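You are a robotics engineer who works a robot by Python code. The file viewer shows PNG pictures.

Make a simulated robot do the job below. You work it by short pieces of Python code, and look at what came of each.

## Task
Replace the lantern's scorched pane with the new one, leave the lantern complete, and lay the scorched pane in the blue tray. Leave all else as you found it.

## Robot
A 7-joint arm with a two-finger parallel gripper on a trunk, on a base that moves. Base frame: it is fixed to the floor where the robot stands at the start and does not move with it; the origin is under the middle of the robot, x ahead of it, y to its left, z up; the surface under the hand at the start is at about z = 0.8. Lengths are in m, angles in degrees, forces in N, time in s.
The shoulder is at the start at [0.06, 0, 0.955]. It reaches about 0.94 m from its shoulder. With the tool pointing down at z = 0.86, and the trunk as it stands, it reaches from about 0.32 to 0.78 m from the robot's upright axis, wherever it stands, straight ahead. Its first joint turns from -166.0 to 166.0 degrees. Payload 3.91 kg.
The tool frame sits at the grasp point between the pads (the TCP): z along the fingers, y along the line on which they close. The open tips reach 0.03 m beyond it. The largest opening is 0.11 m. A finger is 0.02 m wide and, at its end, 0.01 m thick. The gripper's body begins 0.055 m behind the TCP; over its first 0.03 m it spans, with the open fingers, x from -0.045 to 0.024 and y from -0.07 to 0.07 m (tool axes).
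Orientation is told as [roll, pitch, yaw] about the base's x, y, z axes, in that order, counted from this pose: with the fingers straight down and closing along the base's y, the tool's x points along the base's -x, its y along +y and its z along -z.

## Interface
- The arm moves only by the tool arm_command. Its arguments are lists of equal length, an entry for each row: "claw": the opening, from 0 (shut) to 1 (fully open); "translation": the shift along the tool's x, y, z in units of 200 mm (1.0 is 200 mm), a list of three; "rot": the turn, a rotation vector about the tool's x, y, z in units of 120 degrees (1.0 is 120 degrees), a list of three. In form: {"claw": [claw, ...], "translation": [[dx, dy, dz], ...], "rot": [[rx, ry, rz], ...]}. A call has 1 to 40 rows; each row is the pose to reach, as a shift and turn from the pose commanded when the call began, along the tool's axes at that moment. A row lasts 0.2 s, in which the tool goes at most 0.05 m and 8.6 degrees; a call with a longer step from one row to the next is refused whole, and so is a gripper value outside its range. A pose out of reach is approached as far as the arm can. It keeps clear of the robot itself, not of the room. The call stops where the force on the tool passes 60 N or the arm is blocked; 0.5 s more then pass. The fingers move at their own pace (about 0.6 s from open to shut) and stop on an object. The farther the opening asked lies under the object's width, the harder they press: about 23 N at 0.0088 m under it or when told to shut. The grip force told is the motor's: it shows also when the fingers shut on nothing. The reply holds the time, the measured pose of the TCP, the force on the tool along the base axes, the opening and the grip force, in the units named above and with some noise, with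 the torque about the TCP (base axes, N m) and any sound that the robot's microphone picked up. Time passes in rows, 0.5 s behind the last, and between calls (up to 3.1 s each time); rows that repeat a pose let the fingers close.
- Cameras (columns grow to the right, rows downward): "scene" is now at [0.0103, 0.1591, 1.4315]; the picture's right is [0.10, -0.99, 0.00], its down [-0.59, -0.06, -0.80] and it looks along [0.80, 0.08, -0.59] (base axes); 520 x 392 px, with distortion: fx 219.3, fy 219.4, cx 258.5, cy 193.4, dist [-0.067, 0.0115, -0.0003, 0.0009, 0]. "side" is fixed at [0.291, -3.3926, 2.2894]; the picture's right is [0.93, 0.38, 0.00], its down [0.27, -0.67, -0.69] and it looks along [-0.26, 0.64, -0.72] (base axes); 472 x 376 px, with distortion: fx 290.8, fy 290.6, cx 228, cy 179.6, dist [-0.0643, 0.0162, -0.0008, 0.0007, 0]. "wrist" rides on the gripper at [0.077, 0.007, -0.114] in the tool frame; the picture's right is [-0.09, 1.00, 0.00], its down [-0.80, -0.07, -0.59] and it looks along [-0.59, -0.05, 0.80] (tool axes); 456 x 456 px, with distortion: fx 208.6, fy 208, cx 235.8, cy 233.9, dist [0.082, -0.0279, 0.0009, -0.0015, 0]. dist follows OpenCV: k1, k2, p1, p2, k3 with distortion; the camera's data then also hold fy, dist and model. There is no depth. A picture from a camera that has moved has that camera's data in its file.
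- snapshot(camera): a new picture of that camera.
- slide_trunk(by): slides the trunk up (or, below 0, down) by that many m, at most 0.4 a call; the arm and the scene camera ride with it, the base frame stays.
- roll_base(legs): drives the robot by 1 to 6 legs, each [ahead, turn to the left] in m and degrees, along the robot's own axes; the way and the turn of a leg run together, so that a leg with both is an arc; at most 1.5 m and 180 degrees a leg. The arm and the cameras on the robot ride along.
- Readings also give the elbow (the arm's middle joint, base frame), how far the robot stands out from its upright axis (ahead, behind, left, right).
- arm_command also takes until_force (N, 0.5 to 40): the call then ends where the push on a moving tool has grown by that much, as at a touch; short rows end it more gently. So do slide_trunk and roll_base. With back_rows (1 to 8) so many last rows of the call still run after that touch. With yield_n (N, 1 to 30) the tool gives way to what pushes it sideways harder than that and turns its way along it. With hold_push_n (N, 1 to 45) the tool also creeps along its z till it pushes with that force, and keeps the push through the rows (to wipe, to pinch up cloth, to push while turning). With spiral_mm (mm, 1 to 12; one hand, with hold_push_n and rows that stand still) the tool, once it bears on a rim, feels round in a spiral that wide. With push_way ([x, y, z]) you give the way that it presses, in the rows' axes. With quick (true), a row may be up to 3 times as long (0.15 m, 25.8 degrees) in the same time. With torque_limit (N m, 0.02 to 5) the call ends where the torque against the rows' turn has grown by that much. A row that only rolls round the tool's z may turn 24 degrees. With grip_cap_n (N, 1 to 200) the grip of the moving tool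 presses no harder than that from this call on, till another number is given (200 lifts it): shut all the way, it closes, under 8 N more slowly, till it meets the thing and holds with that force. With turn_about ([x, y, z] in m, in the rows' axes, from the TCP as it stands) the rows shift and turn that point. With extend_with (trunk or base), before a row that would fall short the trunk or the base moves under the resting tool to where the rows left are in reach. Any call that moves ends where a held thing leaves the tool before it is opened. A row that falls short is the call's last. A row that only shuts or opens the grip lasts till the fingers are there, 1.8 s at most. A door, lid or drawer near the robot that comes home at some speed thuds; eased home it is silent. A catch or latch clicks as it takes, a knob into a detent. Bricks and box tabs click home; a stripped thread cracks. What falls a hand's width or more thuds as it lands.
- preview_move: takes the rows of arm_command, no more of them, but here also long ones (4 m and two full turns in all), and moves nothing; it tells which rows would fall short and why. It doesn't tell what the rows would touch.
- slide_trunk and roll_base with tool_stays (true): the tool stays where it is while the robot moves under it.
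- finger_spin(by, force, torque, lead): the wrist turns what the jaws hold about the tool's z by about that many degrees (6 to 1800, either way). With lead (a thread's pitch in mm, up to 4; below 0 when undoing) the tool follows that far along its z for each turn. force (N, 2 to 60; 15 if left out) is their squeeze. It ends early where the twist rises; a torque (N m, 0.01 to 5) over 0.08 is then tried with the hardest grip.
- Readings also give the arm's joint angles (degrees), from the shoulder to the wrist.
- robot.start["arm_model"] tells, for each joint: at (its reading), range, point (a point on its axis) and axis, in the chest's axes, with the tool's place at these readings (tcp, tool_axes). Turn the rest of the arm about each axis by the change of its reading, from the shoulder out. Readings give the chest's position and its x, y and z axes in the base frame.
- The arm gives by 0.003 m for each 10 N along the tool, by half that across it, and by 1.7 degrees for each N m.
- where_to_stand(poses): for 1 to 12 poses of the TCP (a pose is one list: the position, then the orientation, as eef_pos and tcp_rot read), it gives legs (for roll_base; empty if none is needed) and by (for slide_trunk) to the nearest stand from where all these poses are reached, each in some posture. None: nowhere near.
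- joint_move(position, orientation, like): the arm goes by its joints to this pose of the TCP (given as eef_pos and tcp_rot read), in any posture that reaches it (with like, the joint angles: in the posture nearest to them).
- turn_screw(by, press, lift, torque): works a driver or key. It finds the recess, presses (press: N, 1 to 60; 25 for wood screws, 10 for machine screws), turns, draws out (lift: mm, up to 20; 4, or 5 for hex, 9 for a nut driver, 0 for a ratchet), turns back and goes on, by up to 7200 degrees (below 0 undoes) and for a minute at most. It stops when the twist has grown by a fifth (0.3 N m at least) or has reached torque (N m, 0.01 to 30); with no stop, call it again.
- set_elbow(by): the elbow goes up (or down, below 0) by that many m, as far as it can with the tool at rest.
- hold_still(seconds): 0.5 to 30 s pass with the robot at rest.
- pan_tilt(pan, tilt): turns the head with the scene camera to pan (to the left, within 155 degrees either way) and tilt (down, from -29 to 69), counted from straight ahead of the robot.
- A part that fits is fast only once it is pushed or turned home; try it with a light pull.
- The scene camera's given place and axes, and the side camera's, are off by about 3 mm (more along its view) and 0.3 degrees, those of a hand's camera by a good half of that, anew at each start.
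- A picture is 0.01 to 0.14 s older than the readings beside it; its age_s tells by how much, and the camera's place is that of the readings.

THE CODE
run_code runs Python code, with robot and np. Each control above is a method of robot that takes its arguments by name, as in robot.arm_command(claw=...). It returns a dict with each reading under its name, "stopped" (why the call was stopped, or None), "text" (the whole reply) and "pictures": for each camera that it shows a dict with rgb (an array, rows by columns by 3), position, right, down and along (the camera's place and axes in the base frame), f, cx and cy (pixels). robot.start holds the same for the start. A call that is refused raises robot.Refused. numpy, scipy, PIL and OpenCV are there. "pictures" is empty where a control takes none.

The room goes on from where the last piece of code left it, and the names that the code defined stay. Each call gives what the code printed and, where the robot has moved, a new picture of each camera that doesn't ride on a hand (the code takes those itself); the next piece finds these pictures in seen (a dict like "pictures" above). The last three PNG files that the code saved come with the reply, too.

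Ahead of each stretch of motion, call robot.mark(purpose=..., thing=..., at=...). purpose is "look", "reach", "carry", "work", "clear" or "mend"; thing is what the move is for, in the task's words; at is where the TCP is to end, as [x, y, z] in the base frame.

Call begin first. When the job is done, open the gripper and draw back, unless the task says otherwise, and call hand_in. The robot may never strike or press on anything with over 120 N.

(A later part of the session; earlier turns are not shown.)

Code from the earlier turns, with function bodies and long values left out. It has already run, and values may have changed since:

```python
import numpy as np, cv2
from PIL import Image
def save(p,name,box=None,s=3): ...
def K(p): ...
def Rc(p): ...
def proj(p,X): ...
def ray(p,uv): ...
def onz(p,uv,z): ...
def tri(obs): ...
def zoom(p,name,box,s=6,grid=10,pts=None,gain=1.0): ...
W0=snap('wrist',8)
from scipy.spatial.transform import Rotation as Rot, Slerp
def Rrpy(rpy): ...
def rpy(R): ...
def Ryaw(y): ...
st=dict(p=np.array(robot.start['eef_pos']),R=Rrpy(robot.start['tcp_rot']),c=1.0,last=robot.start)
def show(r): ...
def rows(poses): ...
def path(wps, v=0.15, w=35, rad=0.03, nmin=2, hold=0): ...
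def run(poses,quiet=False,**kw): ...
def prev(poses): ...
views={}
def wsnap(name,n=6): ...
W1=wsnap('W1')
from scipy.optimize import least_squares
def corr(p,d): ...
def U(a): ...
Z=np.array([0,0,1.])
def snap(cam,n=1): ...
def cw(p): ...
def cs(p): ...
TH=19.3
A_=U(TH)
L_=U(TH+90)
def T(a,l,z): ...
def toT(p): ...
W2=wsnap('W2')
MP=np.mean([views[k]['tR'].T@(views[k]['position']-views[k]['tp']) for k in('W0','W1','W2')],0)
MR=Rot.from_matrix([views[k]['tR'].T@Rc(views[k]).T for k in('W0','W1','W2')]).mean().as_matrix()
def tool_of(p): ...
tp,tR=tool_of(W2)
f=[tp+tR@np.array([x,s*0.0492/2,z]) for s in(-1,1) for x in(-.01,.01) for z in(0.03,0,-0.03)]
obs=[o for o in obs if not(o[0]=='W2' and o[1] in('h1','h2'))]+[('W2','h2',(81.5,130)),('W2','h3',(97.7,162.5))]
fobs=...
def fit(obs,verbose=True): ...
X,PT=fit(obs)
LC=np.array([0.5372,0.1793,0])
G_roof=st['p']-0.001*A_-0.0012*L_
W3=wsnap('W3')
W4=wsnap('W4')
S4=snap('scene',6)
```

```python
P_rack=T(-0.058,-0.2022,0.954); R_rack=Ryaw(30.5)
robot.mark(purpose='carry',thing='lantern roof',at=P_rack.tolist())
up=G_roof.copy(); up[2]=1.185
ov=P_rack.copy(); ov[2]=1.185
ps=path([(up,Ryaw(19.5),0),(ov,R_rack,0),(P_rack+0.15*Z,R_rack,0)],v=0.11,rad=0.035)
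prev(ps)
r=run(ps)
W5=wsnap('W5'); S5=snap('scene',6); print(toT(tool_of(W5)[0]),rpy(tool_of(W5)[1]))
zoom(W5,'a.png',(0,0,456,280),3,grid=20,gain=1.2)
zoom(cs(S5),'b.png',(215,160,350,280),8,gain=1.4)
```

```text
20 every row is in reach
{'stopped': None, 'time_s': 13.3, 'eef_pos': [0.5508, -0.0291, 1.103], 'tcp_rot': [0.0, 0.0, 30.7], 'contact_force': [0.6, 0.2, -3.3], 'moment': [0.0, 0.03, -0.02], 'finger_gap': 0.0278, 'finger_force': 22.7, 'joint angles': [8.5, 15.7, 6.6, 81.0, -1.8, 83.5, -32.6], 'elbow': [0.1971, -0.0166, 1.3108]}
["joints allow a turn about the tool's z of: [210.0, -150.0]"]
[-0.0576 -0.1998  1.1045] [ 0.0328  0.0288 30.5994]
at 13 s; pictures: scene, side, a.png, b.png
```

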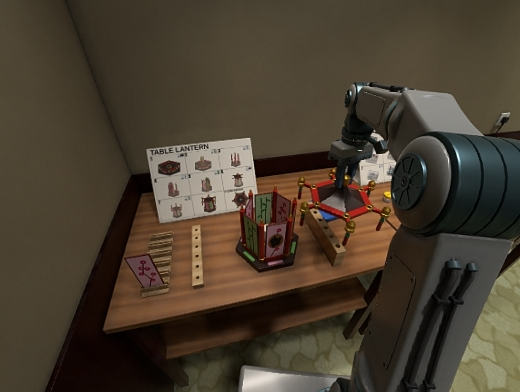

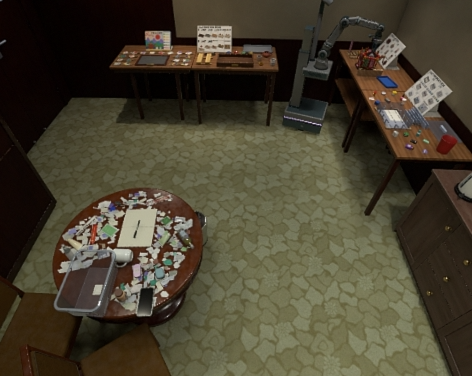

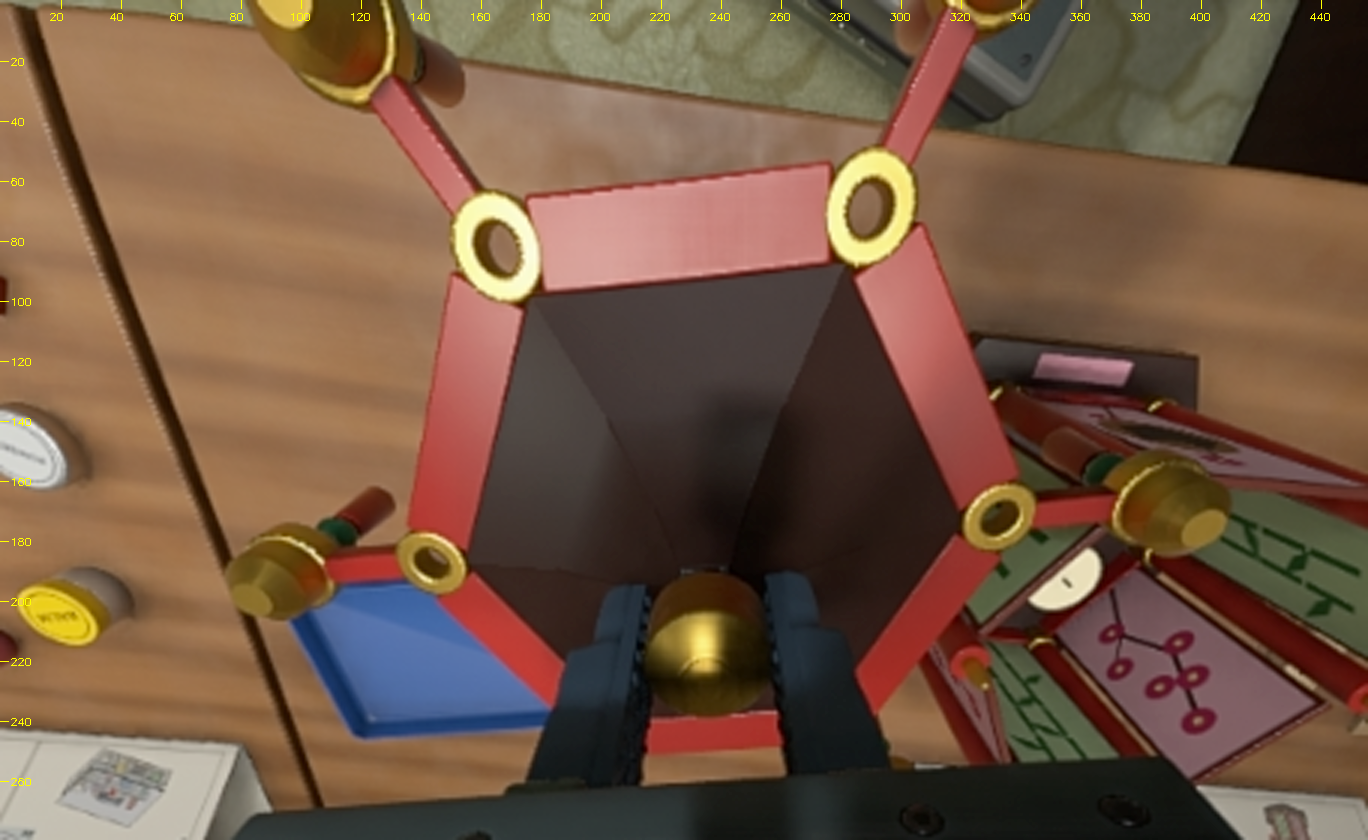

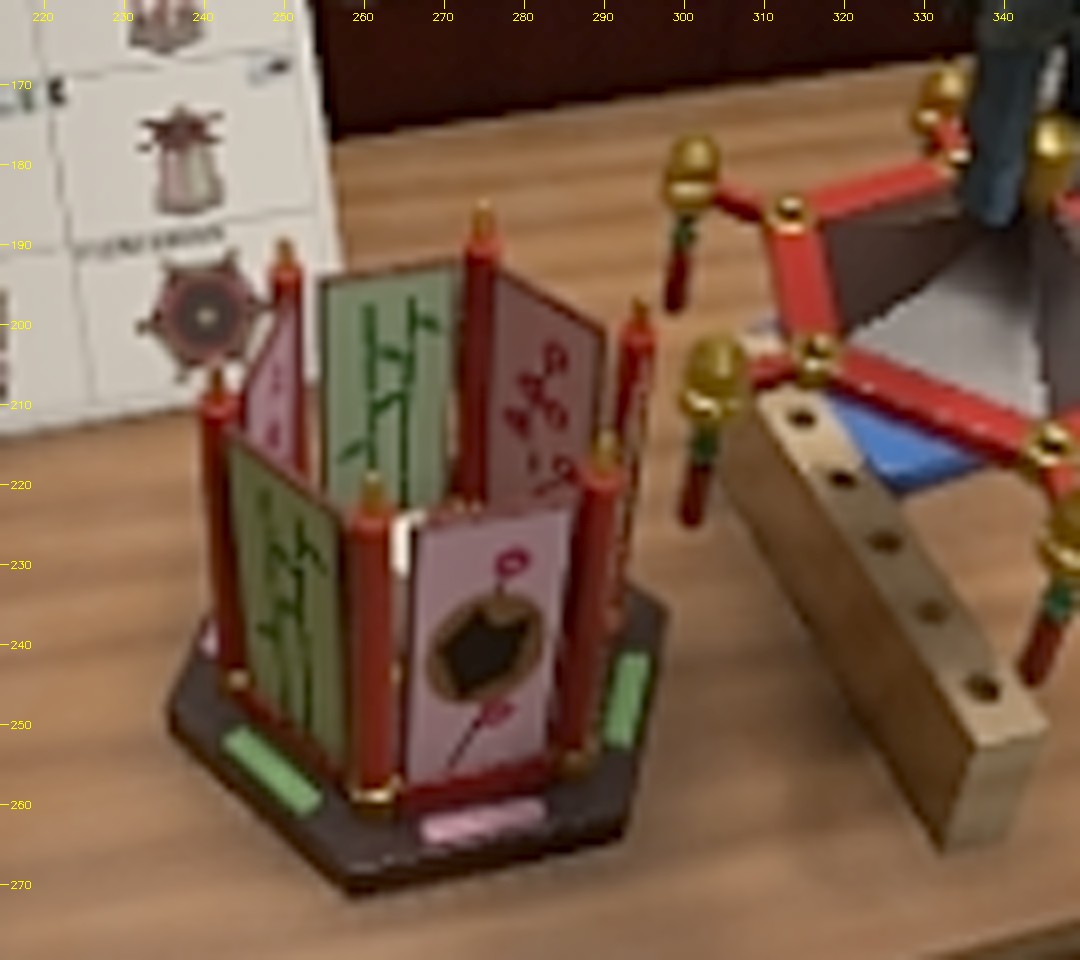

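```python
P_rack=T(-0.058,-0.2035,0.954)
robot.mark(purpose='carry',thing='lantern roof',at=P_rack.tolist())
r=run(path([(P_rack+0.022*Z,R_rack,0)],v=0.07))
W6=wsnap('W6'); S6=snap('scene',6); print(toT(tool_of(W6)[0]),rpy(tool_of(W6)[1]))
zoom(cw(W6),'a.png',(0,0,456,280),3,grid=20,gain=1.2,pts=[T(a,-0.2012+l,0.874) for a in(-0.14,-0.05,0.121) for l in(-0.016,0.016)])
zoom(cs(S6),'b.png',(270,180,400,300),8,gain=1.4)
```

```text
{'stopped': None, 'time_s': 16.4, 'eef_pos': [0.5492, -0.0316, 0.9755], 'tcp_rot': [0.0, 0.0, 30.6], 'contact_force': [0.4, -0.7, -2.6], 'moment': [0.0, -0.01, 0.0], 'finger_gap': 0.0278, 'finger_force': 23.4, 'joint angles': [8.6, 19.0, 6.2, 97.2, -2.2, 63.9, -32.4], 'elbow': [0.218, -0.0208, 1.3042]}
["joints allow a turn about the tool's z of: [260.0, -150.0]"]
[-0.0584 -0.2038  0.9771] [ 0.1045 -0.0423 30.6433]
at 16 s; pictures: scene, side, a.png, b.png
```

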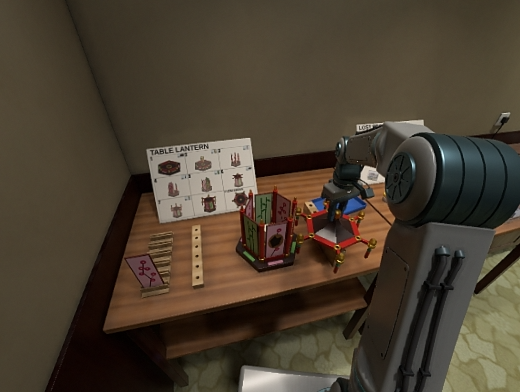

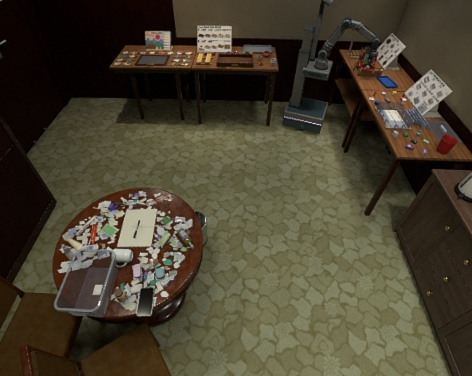

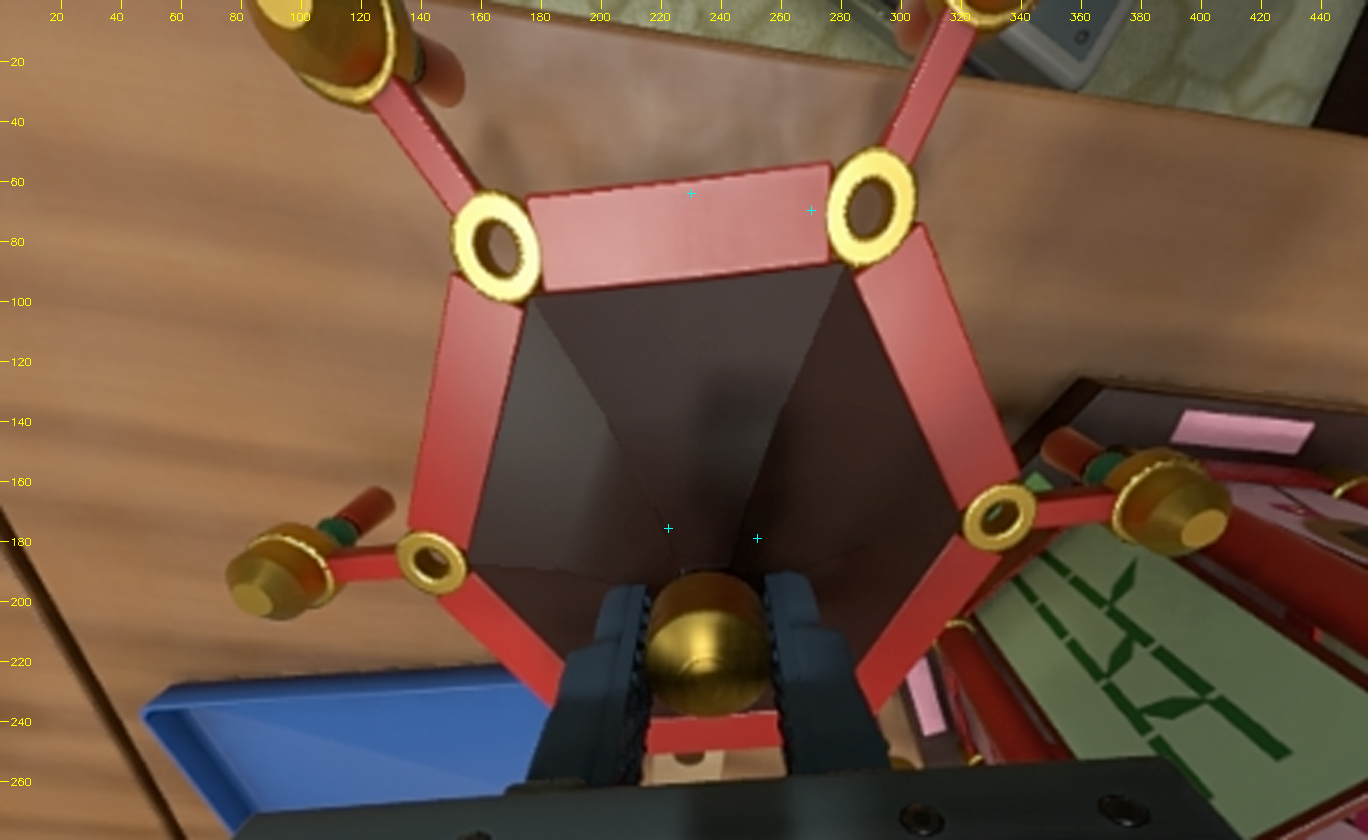

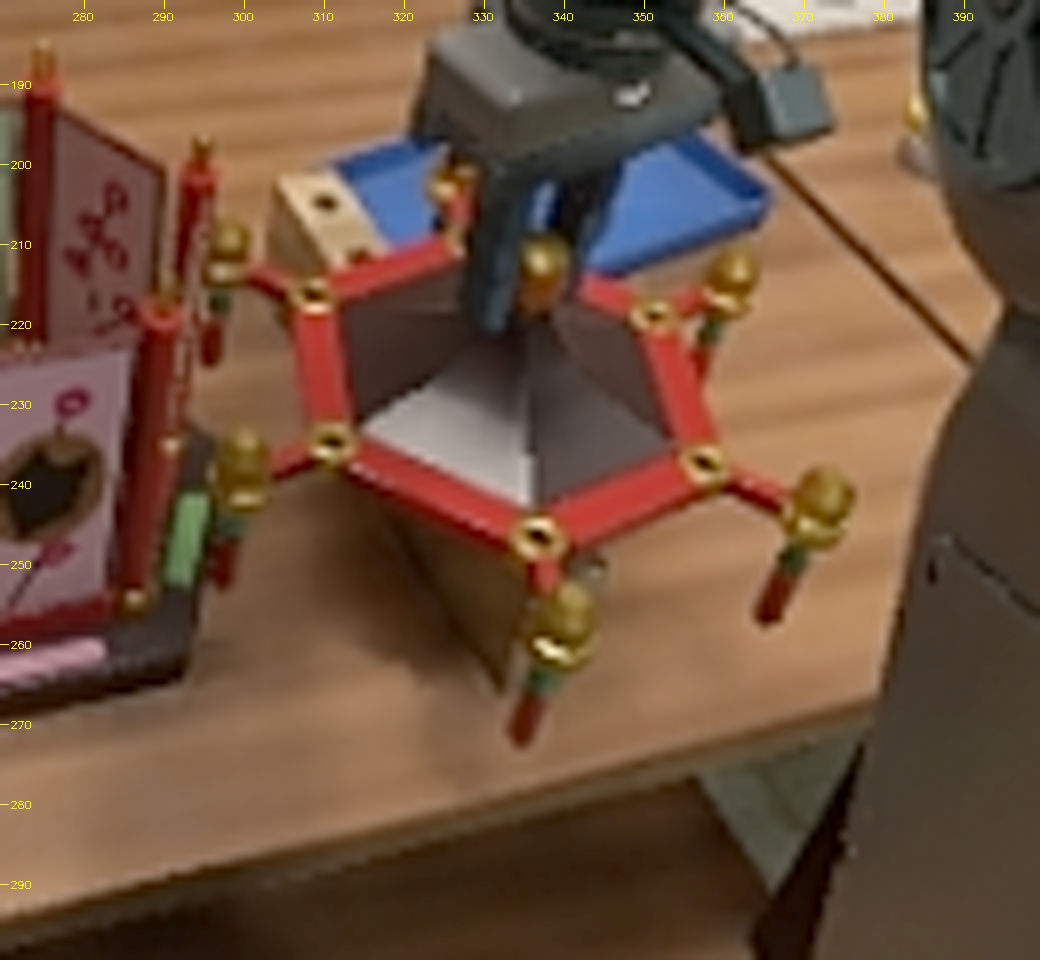

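```python
p0=st['p'].copy(); P1=T(-0.0575,-0.202,0.942)
ps=[(np.r_[p0[:2]+(P1-p0)[:2]*min(1,k/4),p0[2]+(P1[2]-p0[2])*k/14],R_rack,0) for k in range(1,15)]
r=run(ps,until_force=3)
h=robot.hold_still(seconds=0.5); show(h)
W7=wsnap('W7'); S7=snap('scene',6); print(toT(tool_of(W7)[0]),rpy(tool_of(W7)[1]))
zoom(cw(W7),'a.png',(0,0,456,280),3,grid=20,gain=1.2,pts=[T(a,-0.2012+l,0.874) for a in(-0.14,-0.05,0.121) for l in(-0.016,0.016)])
zoom(cs(S7),'b.png',(270,180,400,300),8,gain=1.4)
```

```text
{'stopped': "stopped in row 11: the force on the tool changed by as much as was asked; the commanded pose now lies on the row's line, as far along as the tool got", 'time_s': 19.0, 'eef_pos': [0.5505, -0.0312, 0.9551], 'tcp_rot': [0.0, 0.0, 30.6], 'contact_force': [-0.7, -0.3, -2.8], 'moment': [-0.01, -0.05, 0.0], 'finger_gap': 0.0278, 'finger_force': 22.7, 'joint angles': [8.4, 20.4, 6.1, 98.8, -2.5, 60.9, -32.1], 'elbow': [0.2249, -0.0214, 1.2984]}
["joints allow a turn about the tool's z of: [260.0, -190.0]", "stopped in row 11: the force on the tool changed by as much as was asked; the commanded pose now lies on the row's line, as far along as the tool got"]
{'stopped': None, 'time_s': 19.5, 'eef_pos': [0.5495, -0.0324, 0.9554], 'tcp_rot': [0.0, 0.0, 30.6], 'contact_force': [0.5, 0.0, -2.2], 'moment': [-0.04, 0.05, 0.01], 'finger_gap': 0.0278, 'finger_force': 23.2, 'joint angles': [8.4, 20.3, 6.1, 99.0, -2.5, 60.8, -32.1], 'elbow': [0.226, -0.0195, 1.2998]}
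['mean force: [-0.14, -0.18, -2.53]']
[-0.0579 -0.2025  0.9566] [ 0.0408  0.0195 30.6421]
at 20 s; pictures: scene, side, a.png, b.png
```

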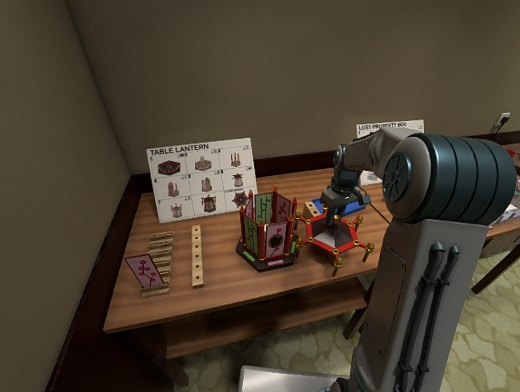

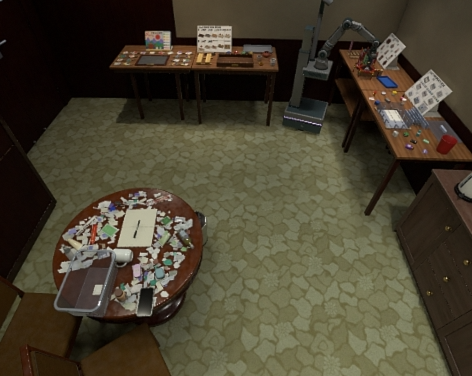

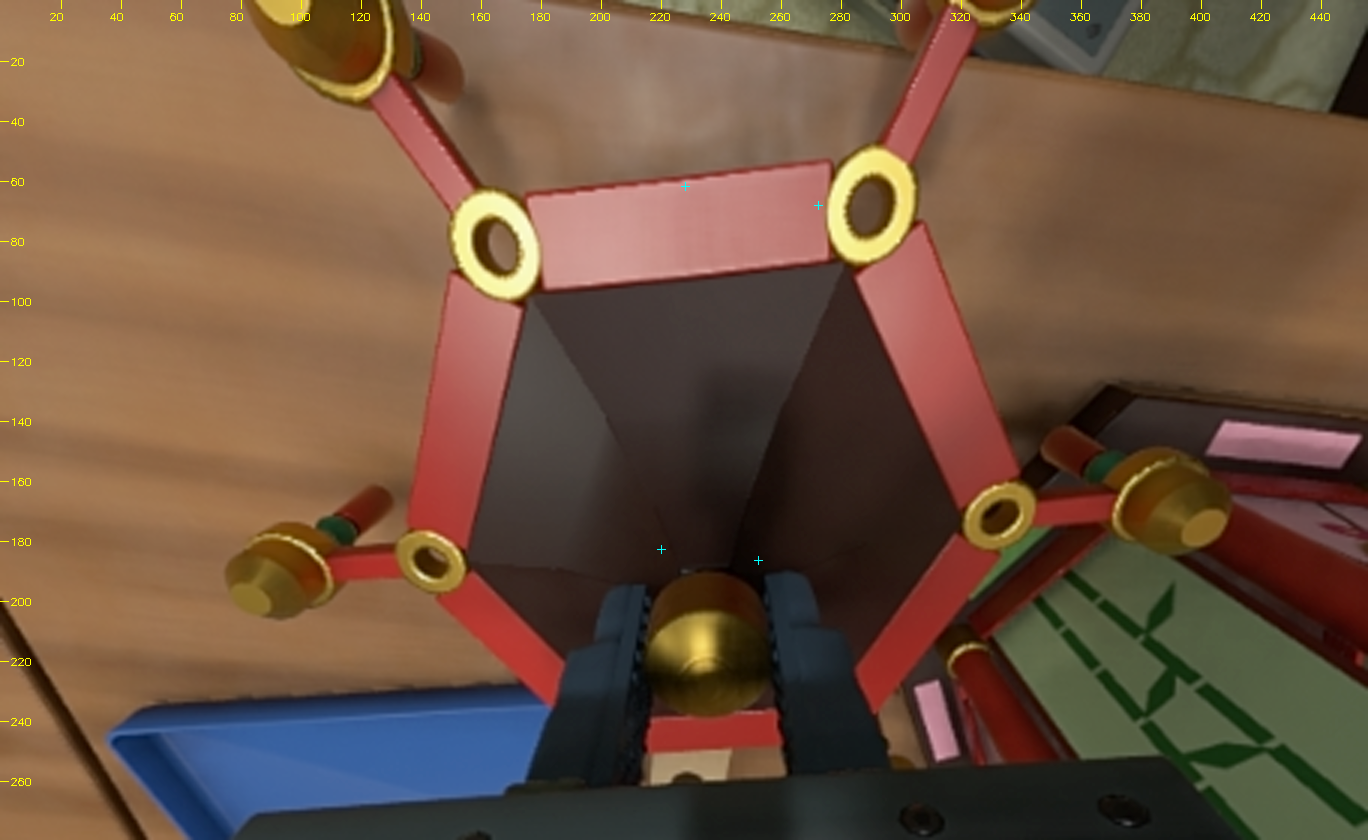

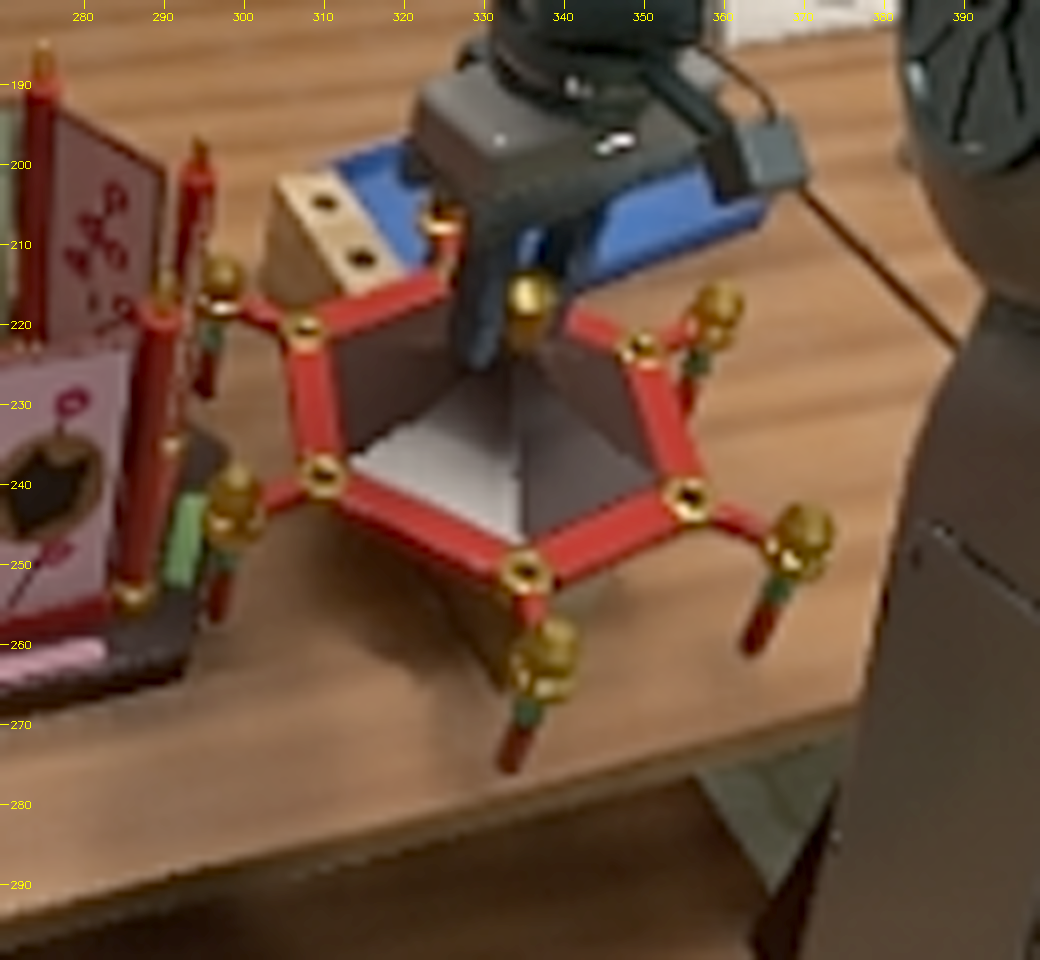

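```python
st['p']=np.r_[P1[:2],0.9556]; st['R']=R_rack
P_rel=st['p']-0.0009*Z
robot.mark(purpose='clear',thing='lantern roof',at=P_rel.tolist())
r=run([(P_rel,R_rack,0),(P_rel,R_rack,0),(P_rel,R_rack,0.22),(P_rel,R_rack,0.28),(P_rel,R_rack,0.34),(P_rel,R_rack,0.34),(P_rel,R_rack,0.34)])
W8=wsnap('W8'); S8=snap('scene',6); print(toT(tool_of(W8)[0]),rpy(tool_of(W8)[1]))
Image.fromarray(cv2.resize(np.hstack([W7['rgb'][:280,40:430],W8['rgb'][:280,40:430]]),None,fx=2,fy=2,interpolation=cv2.INTER_CUBIC)).save('a.png')
zoom(cs(S8),'b.png',(225,180,385,290),8,gain=1.4)
```

```text
{'stopped': None, 'time_s': 21.2, 'eef_pos': [0.5499, -0.0304, 0.9548], 'tcp_rot': [-0.1, 0.0, 30.6], 'contact_force': [0.8, -0.2, 0.1], 'moment': [0.01, -0.02, 0.0], 'finger_gap': 0.0381, 'finger_force': 0.1, 'joint angles': [8.4, 20.4, 6.1, 99.0, -2.5, 60.6, -32.0], 'elbow': [0.2265, -0.0213, 1.2975]}
['mean force: [0.02, -0.08, -0.32]', "joints allow a turn about the tool's z of: [260.0, -190.0]"]
[-0.0577 -0.2023  0.955 ] [-0.0155  0.0059 30.5721]
at 21 s; pictures: scene, side, a.png, b.png
```

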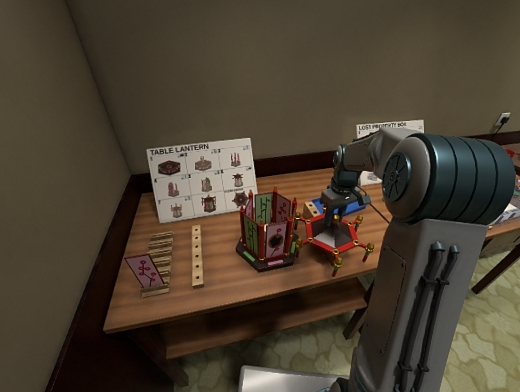

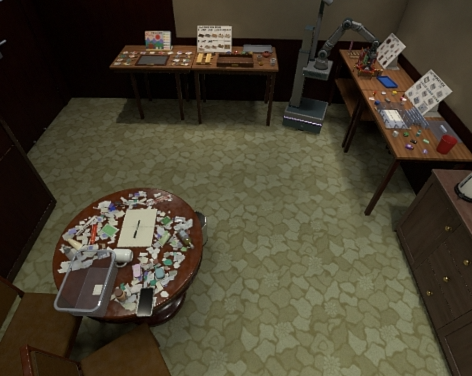

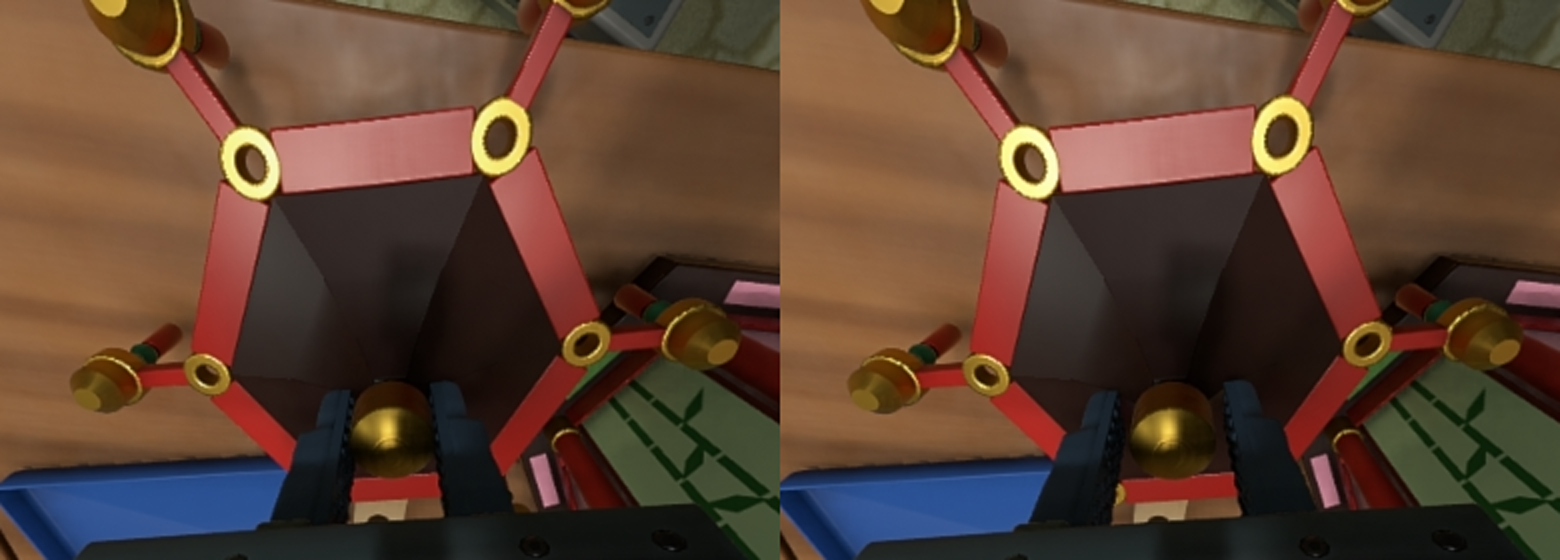

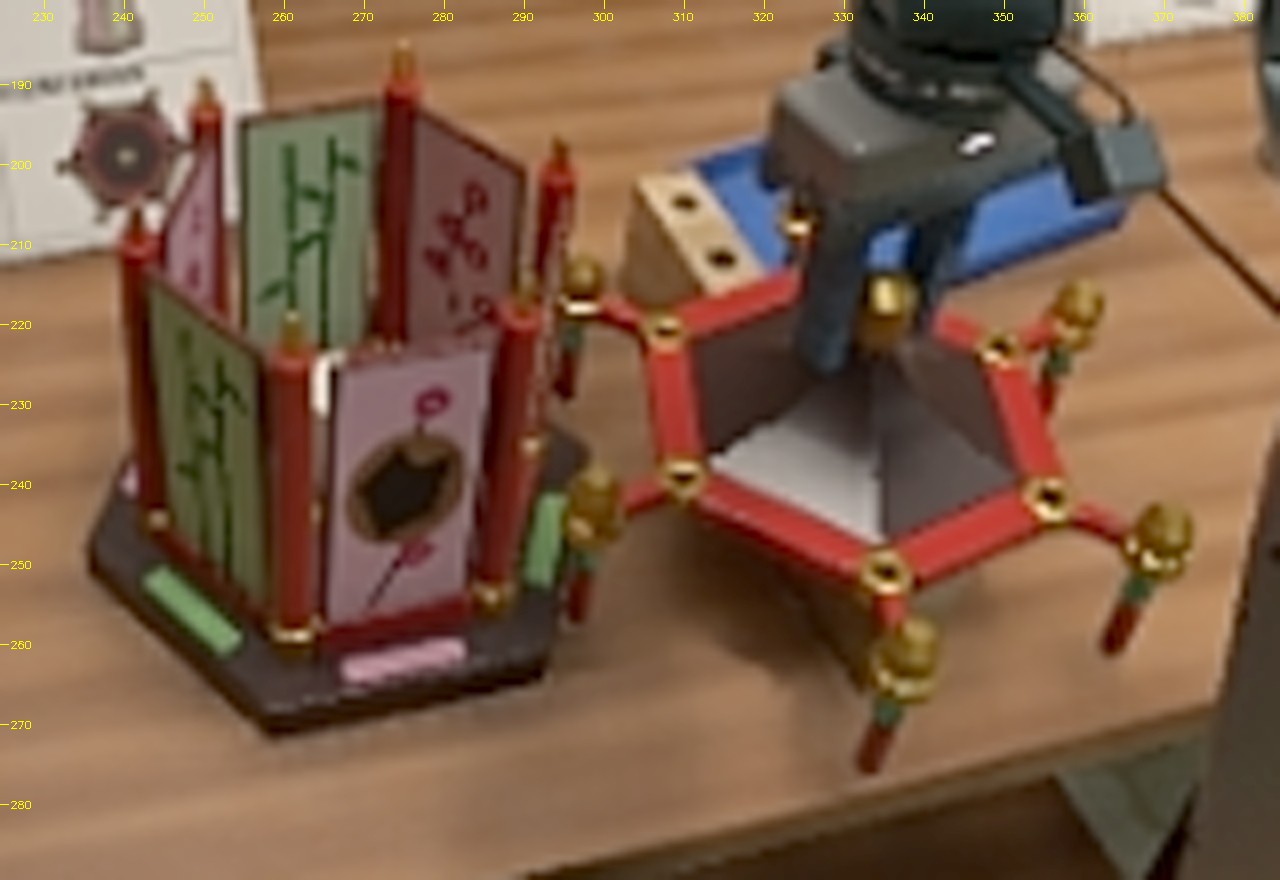

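```python
def ona(p,uv,a):
    d=ray(p,uv); t=(a-(p['position']-LC)@A_)/(d@A_); return toT(p['position']+t*d)
s8=cs(S8)
print([ona(s8,uv,-0.074) for uv in[(266,223.3),(286.5,221.3),(265,257.8),(283,254.2)]])
RP=Ryaw(109.3)
robot.mark(purpose='clear',thing='lantern roof',at=(P_rel+0.06*Z).tolist())
pre=T(-0.074,0,1.065)
ps=path([(P_rel+0.06*Z,R_rack,0.38),(T(-0.065,-0.15,1.085),Ryaw(55),0.36),(pre+0.01*Z-0.02*L_,Ryaw(103),0.3),(pre,RP,0.3)],v=0.13,w=38,rad=0.02)
prev(ps)
robot.mark(purpose='reach',thing='scorched pane',at=T(-0.074,0,0.985).tolist())
r=run(ps)
W9=wsnap('W9'); S9=snap('scene',6); print(toT(tool_of(W9)[0]),rpy(tool_of(W9)[1]))
zoom(cw(W9),'a.png',(0,0,456,280),3,grid=20,gain=1.2,pts=[T(0,0,1.0)+0.0855*U(TH+30+60*i) for i in range(6)])
zoom(cs(S9),'b.png',(225,160,385,290),8,gain=1.4)
```

```text
[array([-0.074 ,  0.0287,  0.99  ]), array([-0.074 , -0.0333,  0.9834]), array([-0.074 ,  0.0293,  0.832 ]), array([-0.074 , -0.033 ,  0.8314])]
16 every row is in reach
{'stopped': None, 'time_s': 24.9, 'eef_pos': [0.4671, 0.1555, 1.0661], 'tcp_rot': [-0.2, 0.3, 109.4], 'contact_force': [-0.3, 0.2, 1.4], 'moment': [0.03, 0.01, -0.01], 'finger_gap': 0.0336, 'finger_force': 0.1, 'joint angles': [-0.4, 8.2, 23.1, 97.5, -3.6, 74.9, -85.2], 'elbow': [0.1517, 0.0157, 1.3262]}
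["joints allow a turn about the tool's z of: [260.0, -90.0]"]
[-0.075  -0.0005  1.0672] [ -0.1128   0.215  109.3718]
at 25 s; pictures: scene, side, a.png, b.png
```

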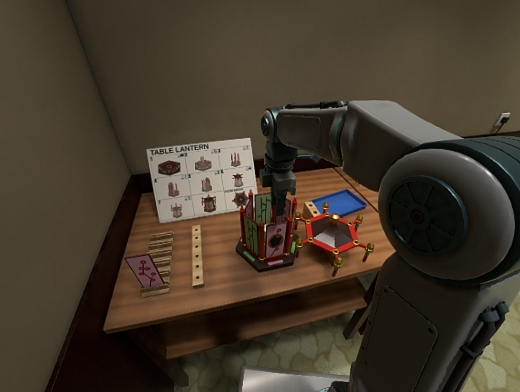

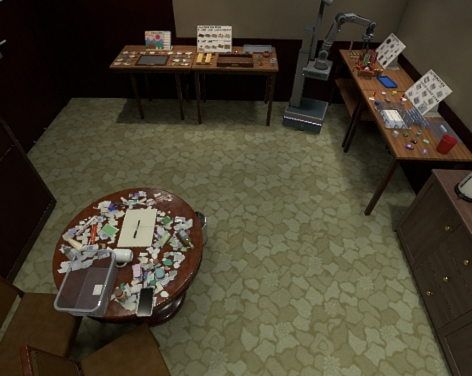

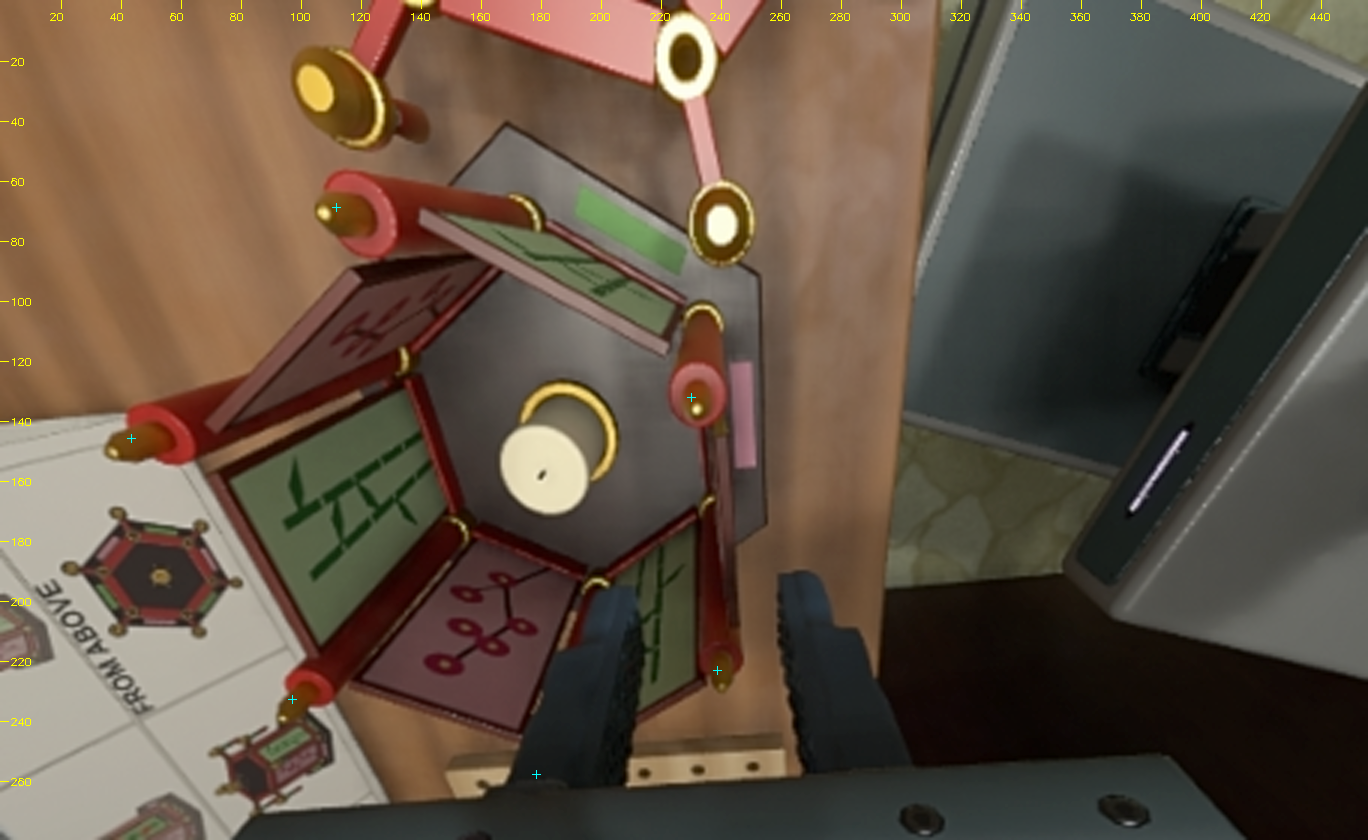

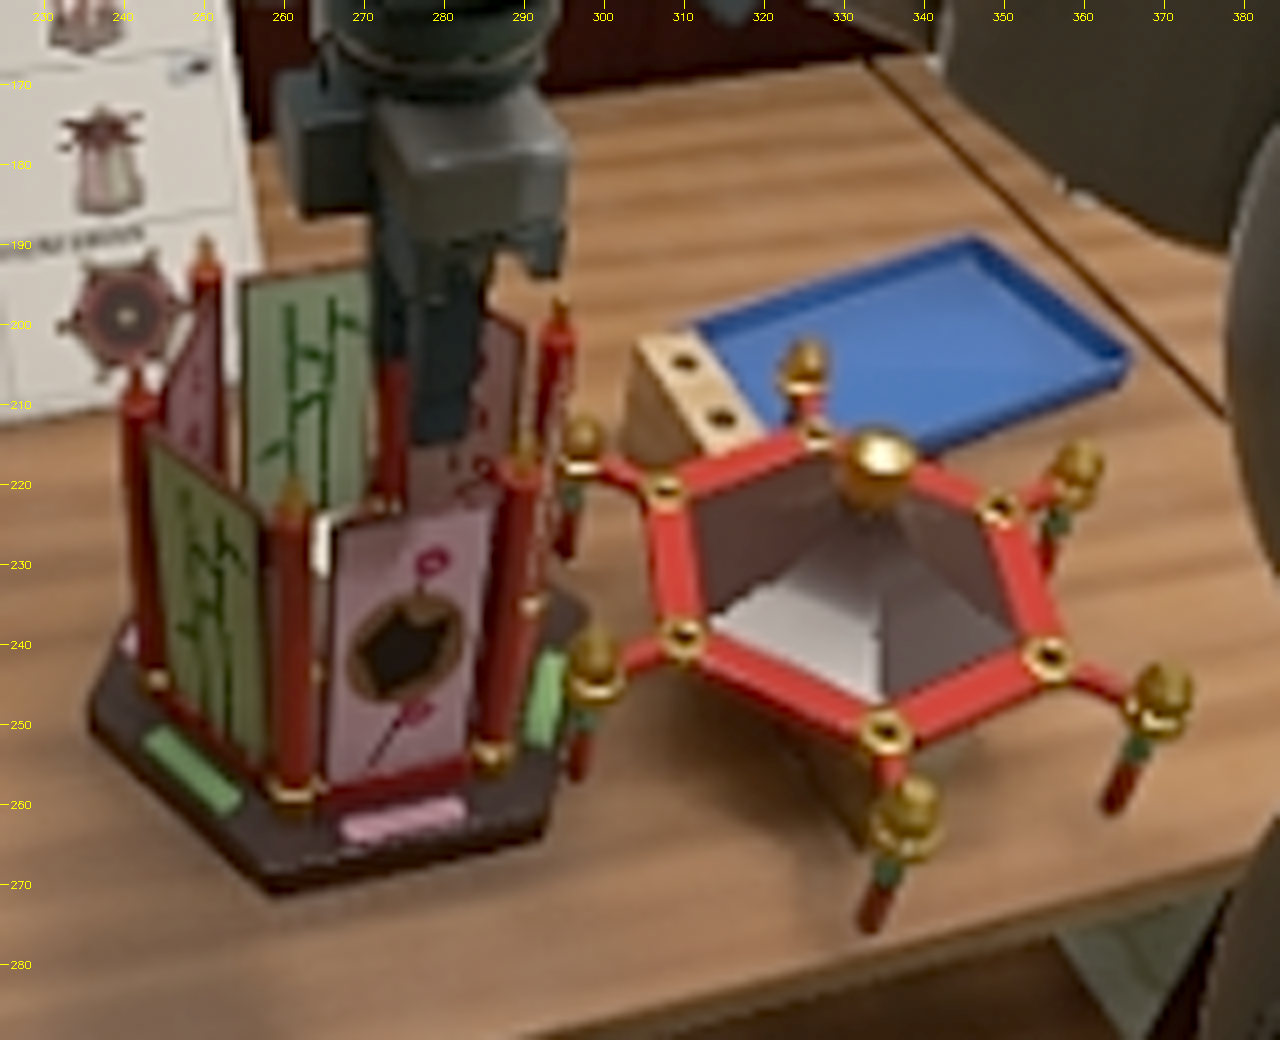

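```python
w9=cw(W9)
zoom(w9,'a.png',(205,85,275,240),7,grid=10,gain=1.6,pts=[T(-0.074,l,z) for l in(-0.031,0.031) for z in(0.835,0.985)])
zoom(w9,'b.png',(120,50,260,210),7,grid=10,gain=1.6)
zoom(cs(S9),'c.png',(250,205,300,275),14,grid=5,gain=1.6)
```

```text
at 25 s; pictures: a.png, b.png, c.png
```

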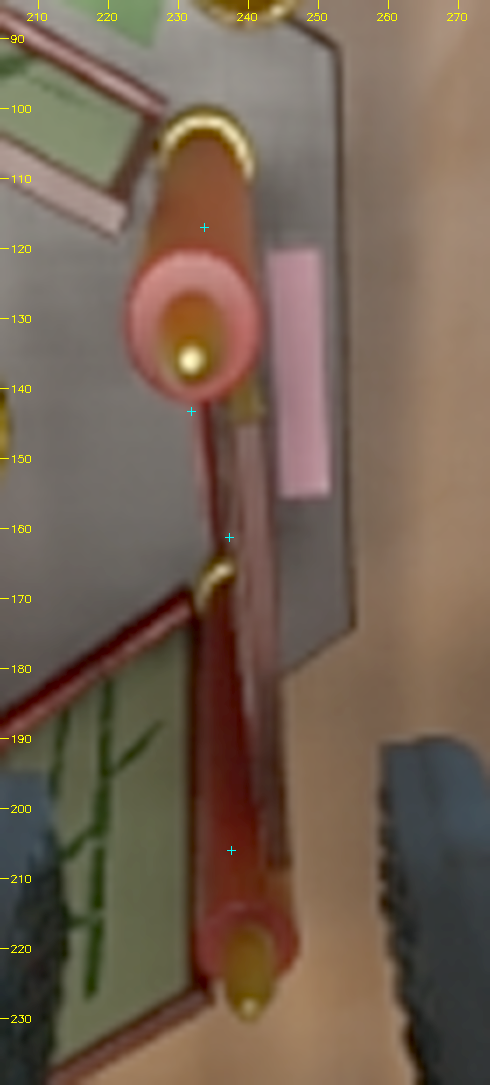

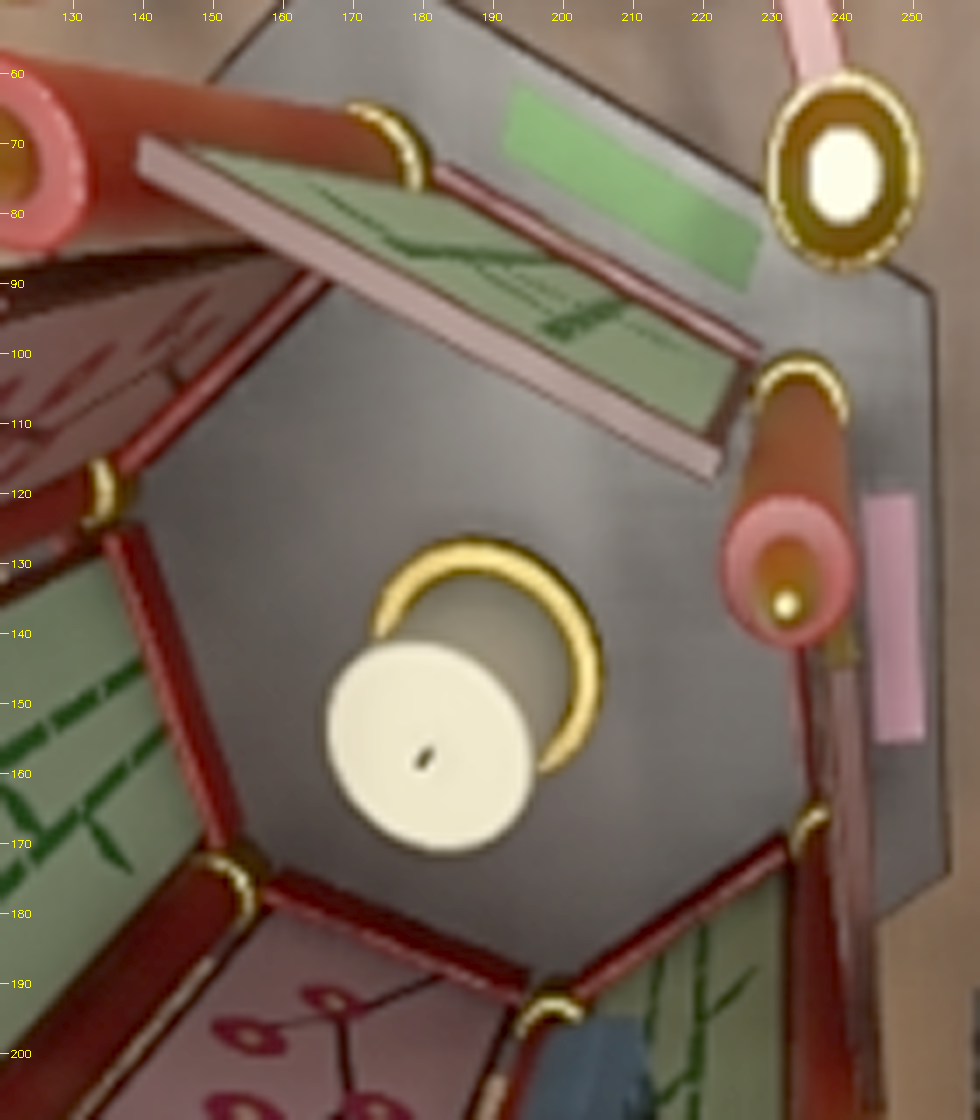

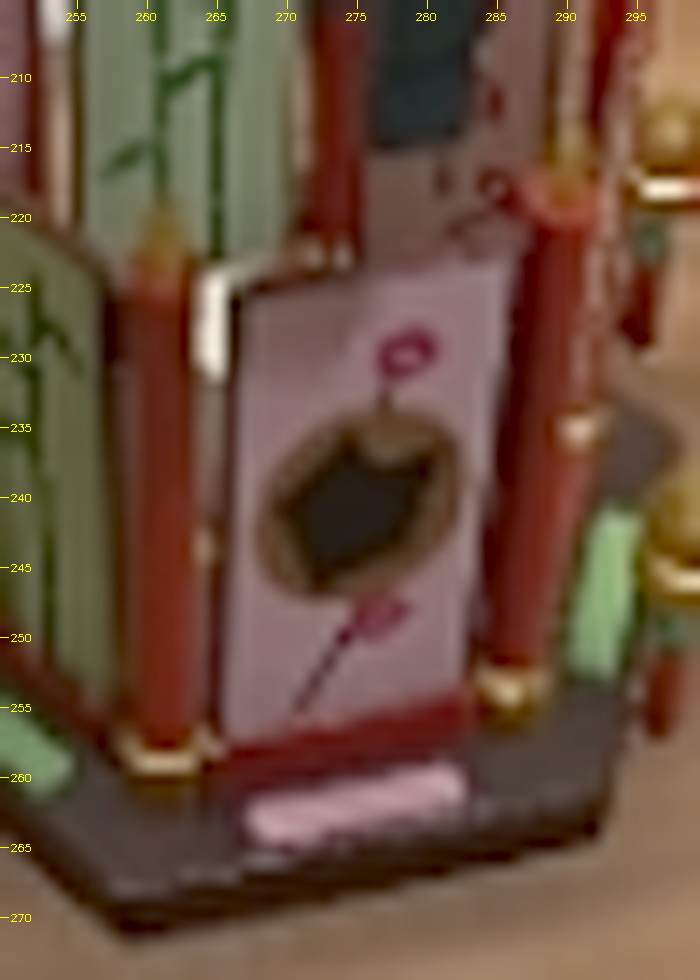

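```python
s9=cs(S9)
for n,uv,z in[('B top',(232.1,131),0.994),('A top',(240,219),0.994),('F top',(120.3,70.5),0.994),('E top',(53.5,144.3),0.994),('D top',(103,228.3),0.994),('B ring',(233.7,108),0.83),('pane r',(239.6,144.7),0.989),('pane l',(244.3,208.7),0.989),
  ('inner rail',(233.3,145),0.834),('inner rail',(235,163),0.834),('tab',(246.3,120),0.824),('tab',(248,155.3),0.824),('base',(253,91),0.822),('base',(255.3,174),0.822),('ring',(189,144.3),0.83)]:
    print(n,toT(onz(w9,uv,z)))
for a,b in[((266,225),(244.3,208.7)),((287,222),(239.6,144.7)),((261.3,224),(240,219)),((289.5,219),(232.1,131))]:
    x,e=tri([(s9,a),(w9,b)]); print(toT(x),e)
print([ona(s9,uv,-0.079) for uv in[(265.3,258),(283,254.2),(265.5,261),(282.7,257)]])
```

```text
B top [-0.0754 -0.0422  0.994 ]
A top [-0.0756  0.0418  0.994 ]
F top [-0.0028 -0.0845  0.994 ]
E top [ 0.0706 -0.0421  0.994 ]
D top [0.0705 0.0417 0.994 ]
B ring [-0.075  -0.0412  0.83  ]
pane r [-0.0806 -0.0303  0.989 ]
pane l [-0.0808  0.0326  0.989 ]
inner rail [-0.0699  0.0062  0.834 ]
inner rail [-0.0701  0.0338  0.834 ]
tab [-0.0922 -0.0241  0.824 ]
tab [-0.0922  0.0264  0.824 ]
base [-0.1034 -0.0577  0.822 ]
base [-0.1035  0.0595  0.822 ]
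ring [-0.0007  0.0008  0.83  ]
[-0.0811  0.0311  0.9911] [array([-0.1, -0.1]), array([ 0.2, -0.3])]
[-0.0811 -0.0309  0.9884] [array([-0.3, -0.1]), array([ 0.5, -1. ])]
[-0.0755  0.043   0.9921] [array([-0., -0.]), array([-0., -0.])]
[-0.0752 -0.0415  0.9917] [array([0.1, 0. ]), array([-0.1,  0.3])]
[array([-0.079 ,  0.0298,  0.8376]), array([-0.079 , -0.0308,  0.8384]), array([-0.079 ,  0.0288,  0.8213]), array([-0.079 , -0.0307,  0.8235])]
at 25 s; pictures: none, as the robot has not moved
```

```python
G_old=T(-0.0751,0.0003,0.982)
robot.mark(purpose='reach',thing='scorched pane',at=G_old.tolist())
ps=path([(G_old,RP,0.24)],v=0.08)+[(G_old,RP,c) for c in(0.16,0.09,0.03,0,0,0)]
r=run(ps)
W10=wsnap('W10'); S10=snap('scene',6); print(toT(tool_of(W10)[0]),rpy(tool_of(W10)[1]))
zoom(cw(W10),'a.png',(130,40,330,270),5,grid=10,gain=1.5)
zoom(cs(S10),'b.png',(235,190,315,280),11,gain=1.5)
```

```text
{'stopped': None, 'time_s': 29.5, 'eef_pos': [0.4654, 0.1561, 0.981], 'tcp_rot': [-0.2, -0.2, 109.4], 'contact_force': [0.6, -0.9, 0.2], 'moment': [0.03, 0.01, 0.04], 'finger_gap': 0.0034, 'finger_force': 22.5, 'joint angles': [-1.0, 11.6, 22.9, 107.9, -5.1, 61.3, -83.5], 'elbow': [0.171, 0.0166, 1.3195]}
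['mean force: [0.13, -0.11, 0.01]', "joints allow a turn about the tool's z of: [260.0, -90.0]"]
[-0.0766  0.0017  0.9815] [ -0.2281  -0.1978 109.2608]
at 30 s; pictures: scene, side, a.png, b.png
```

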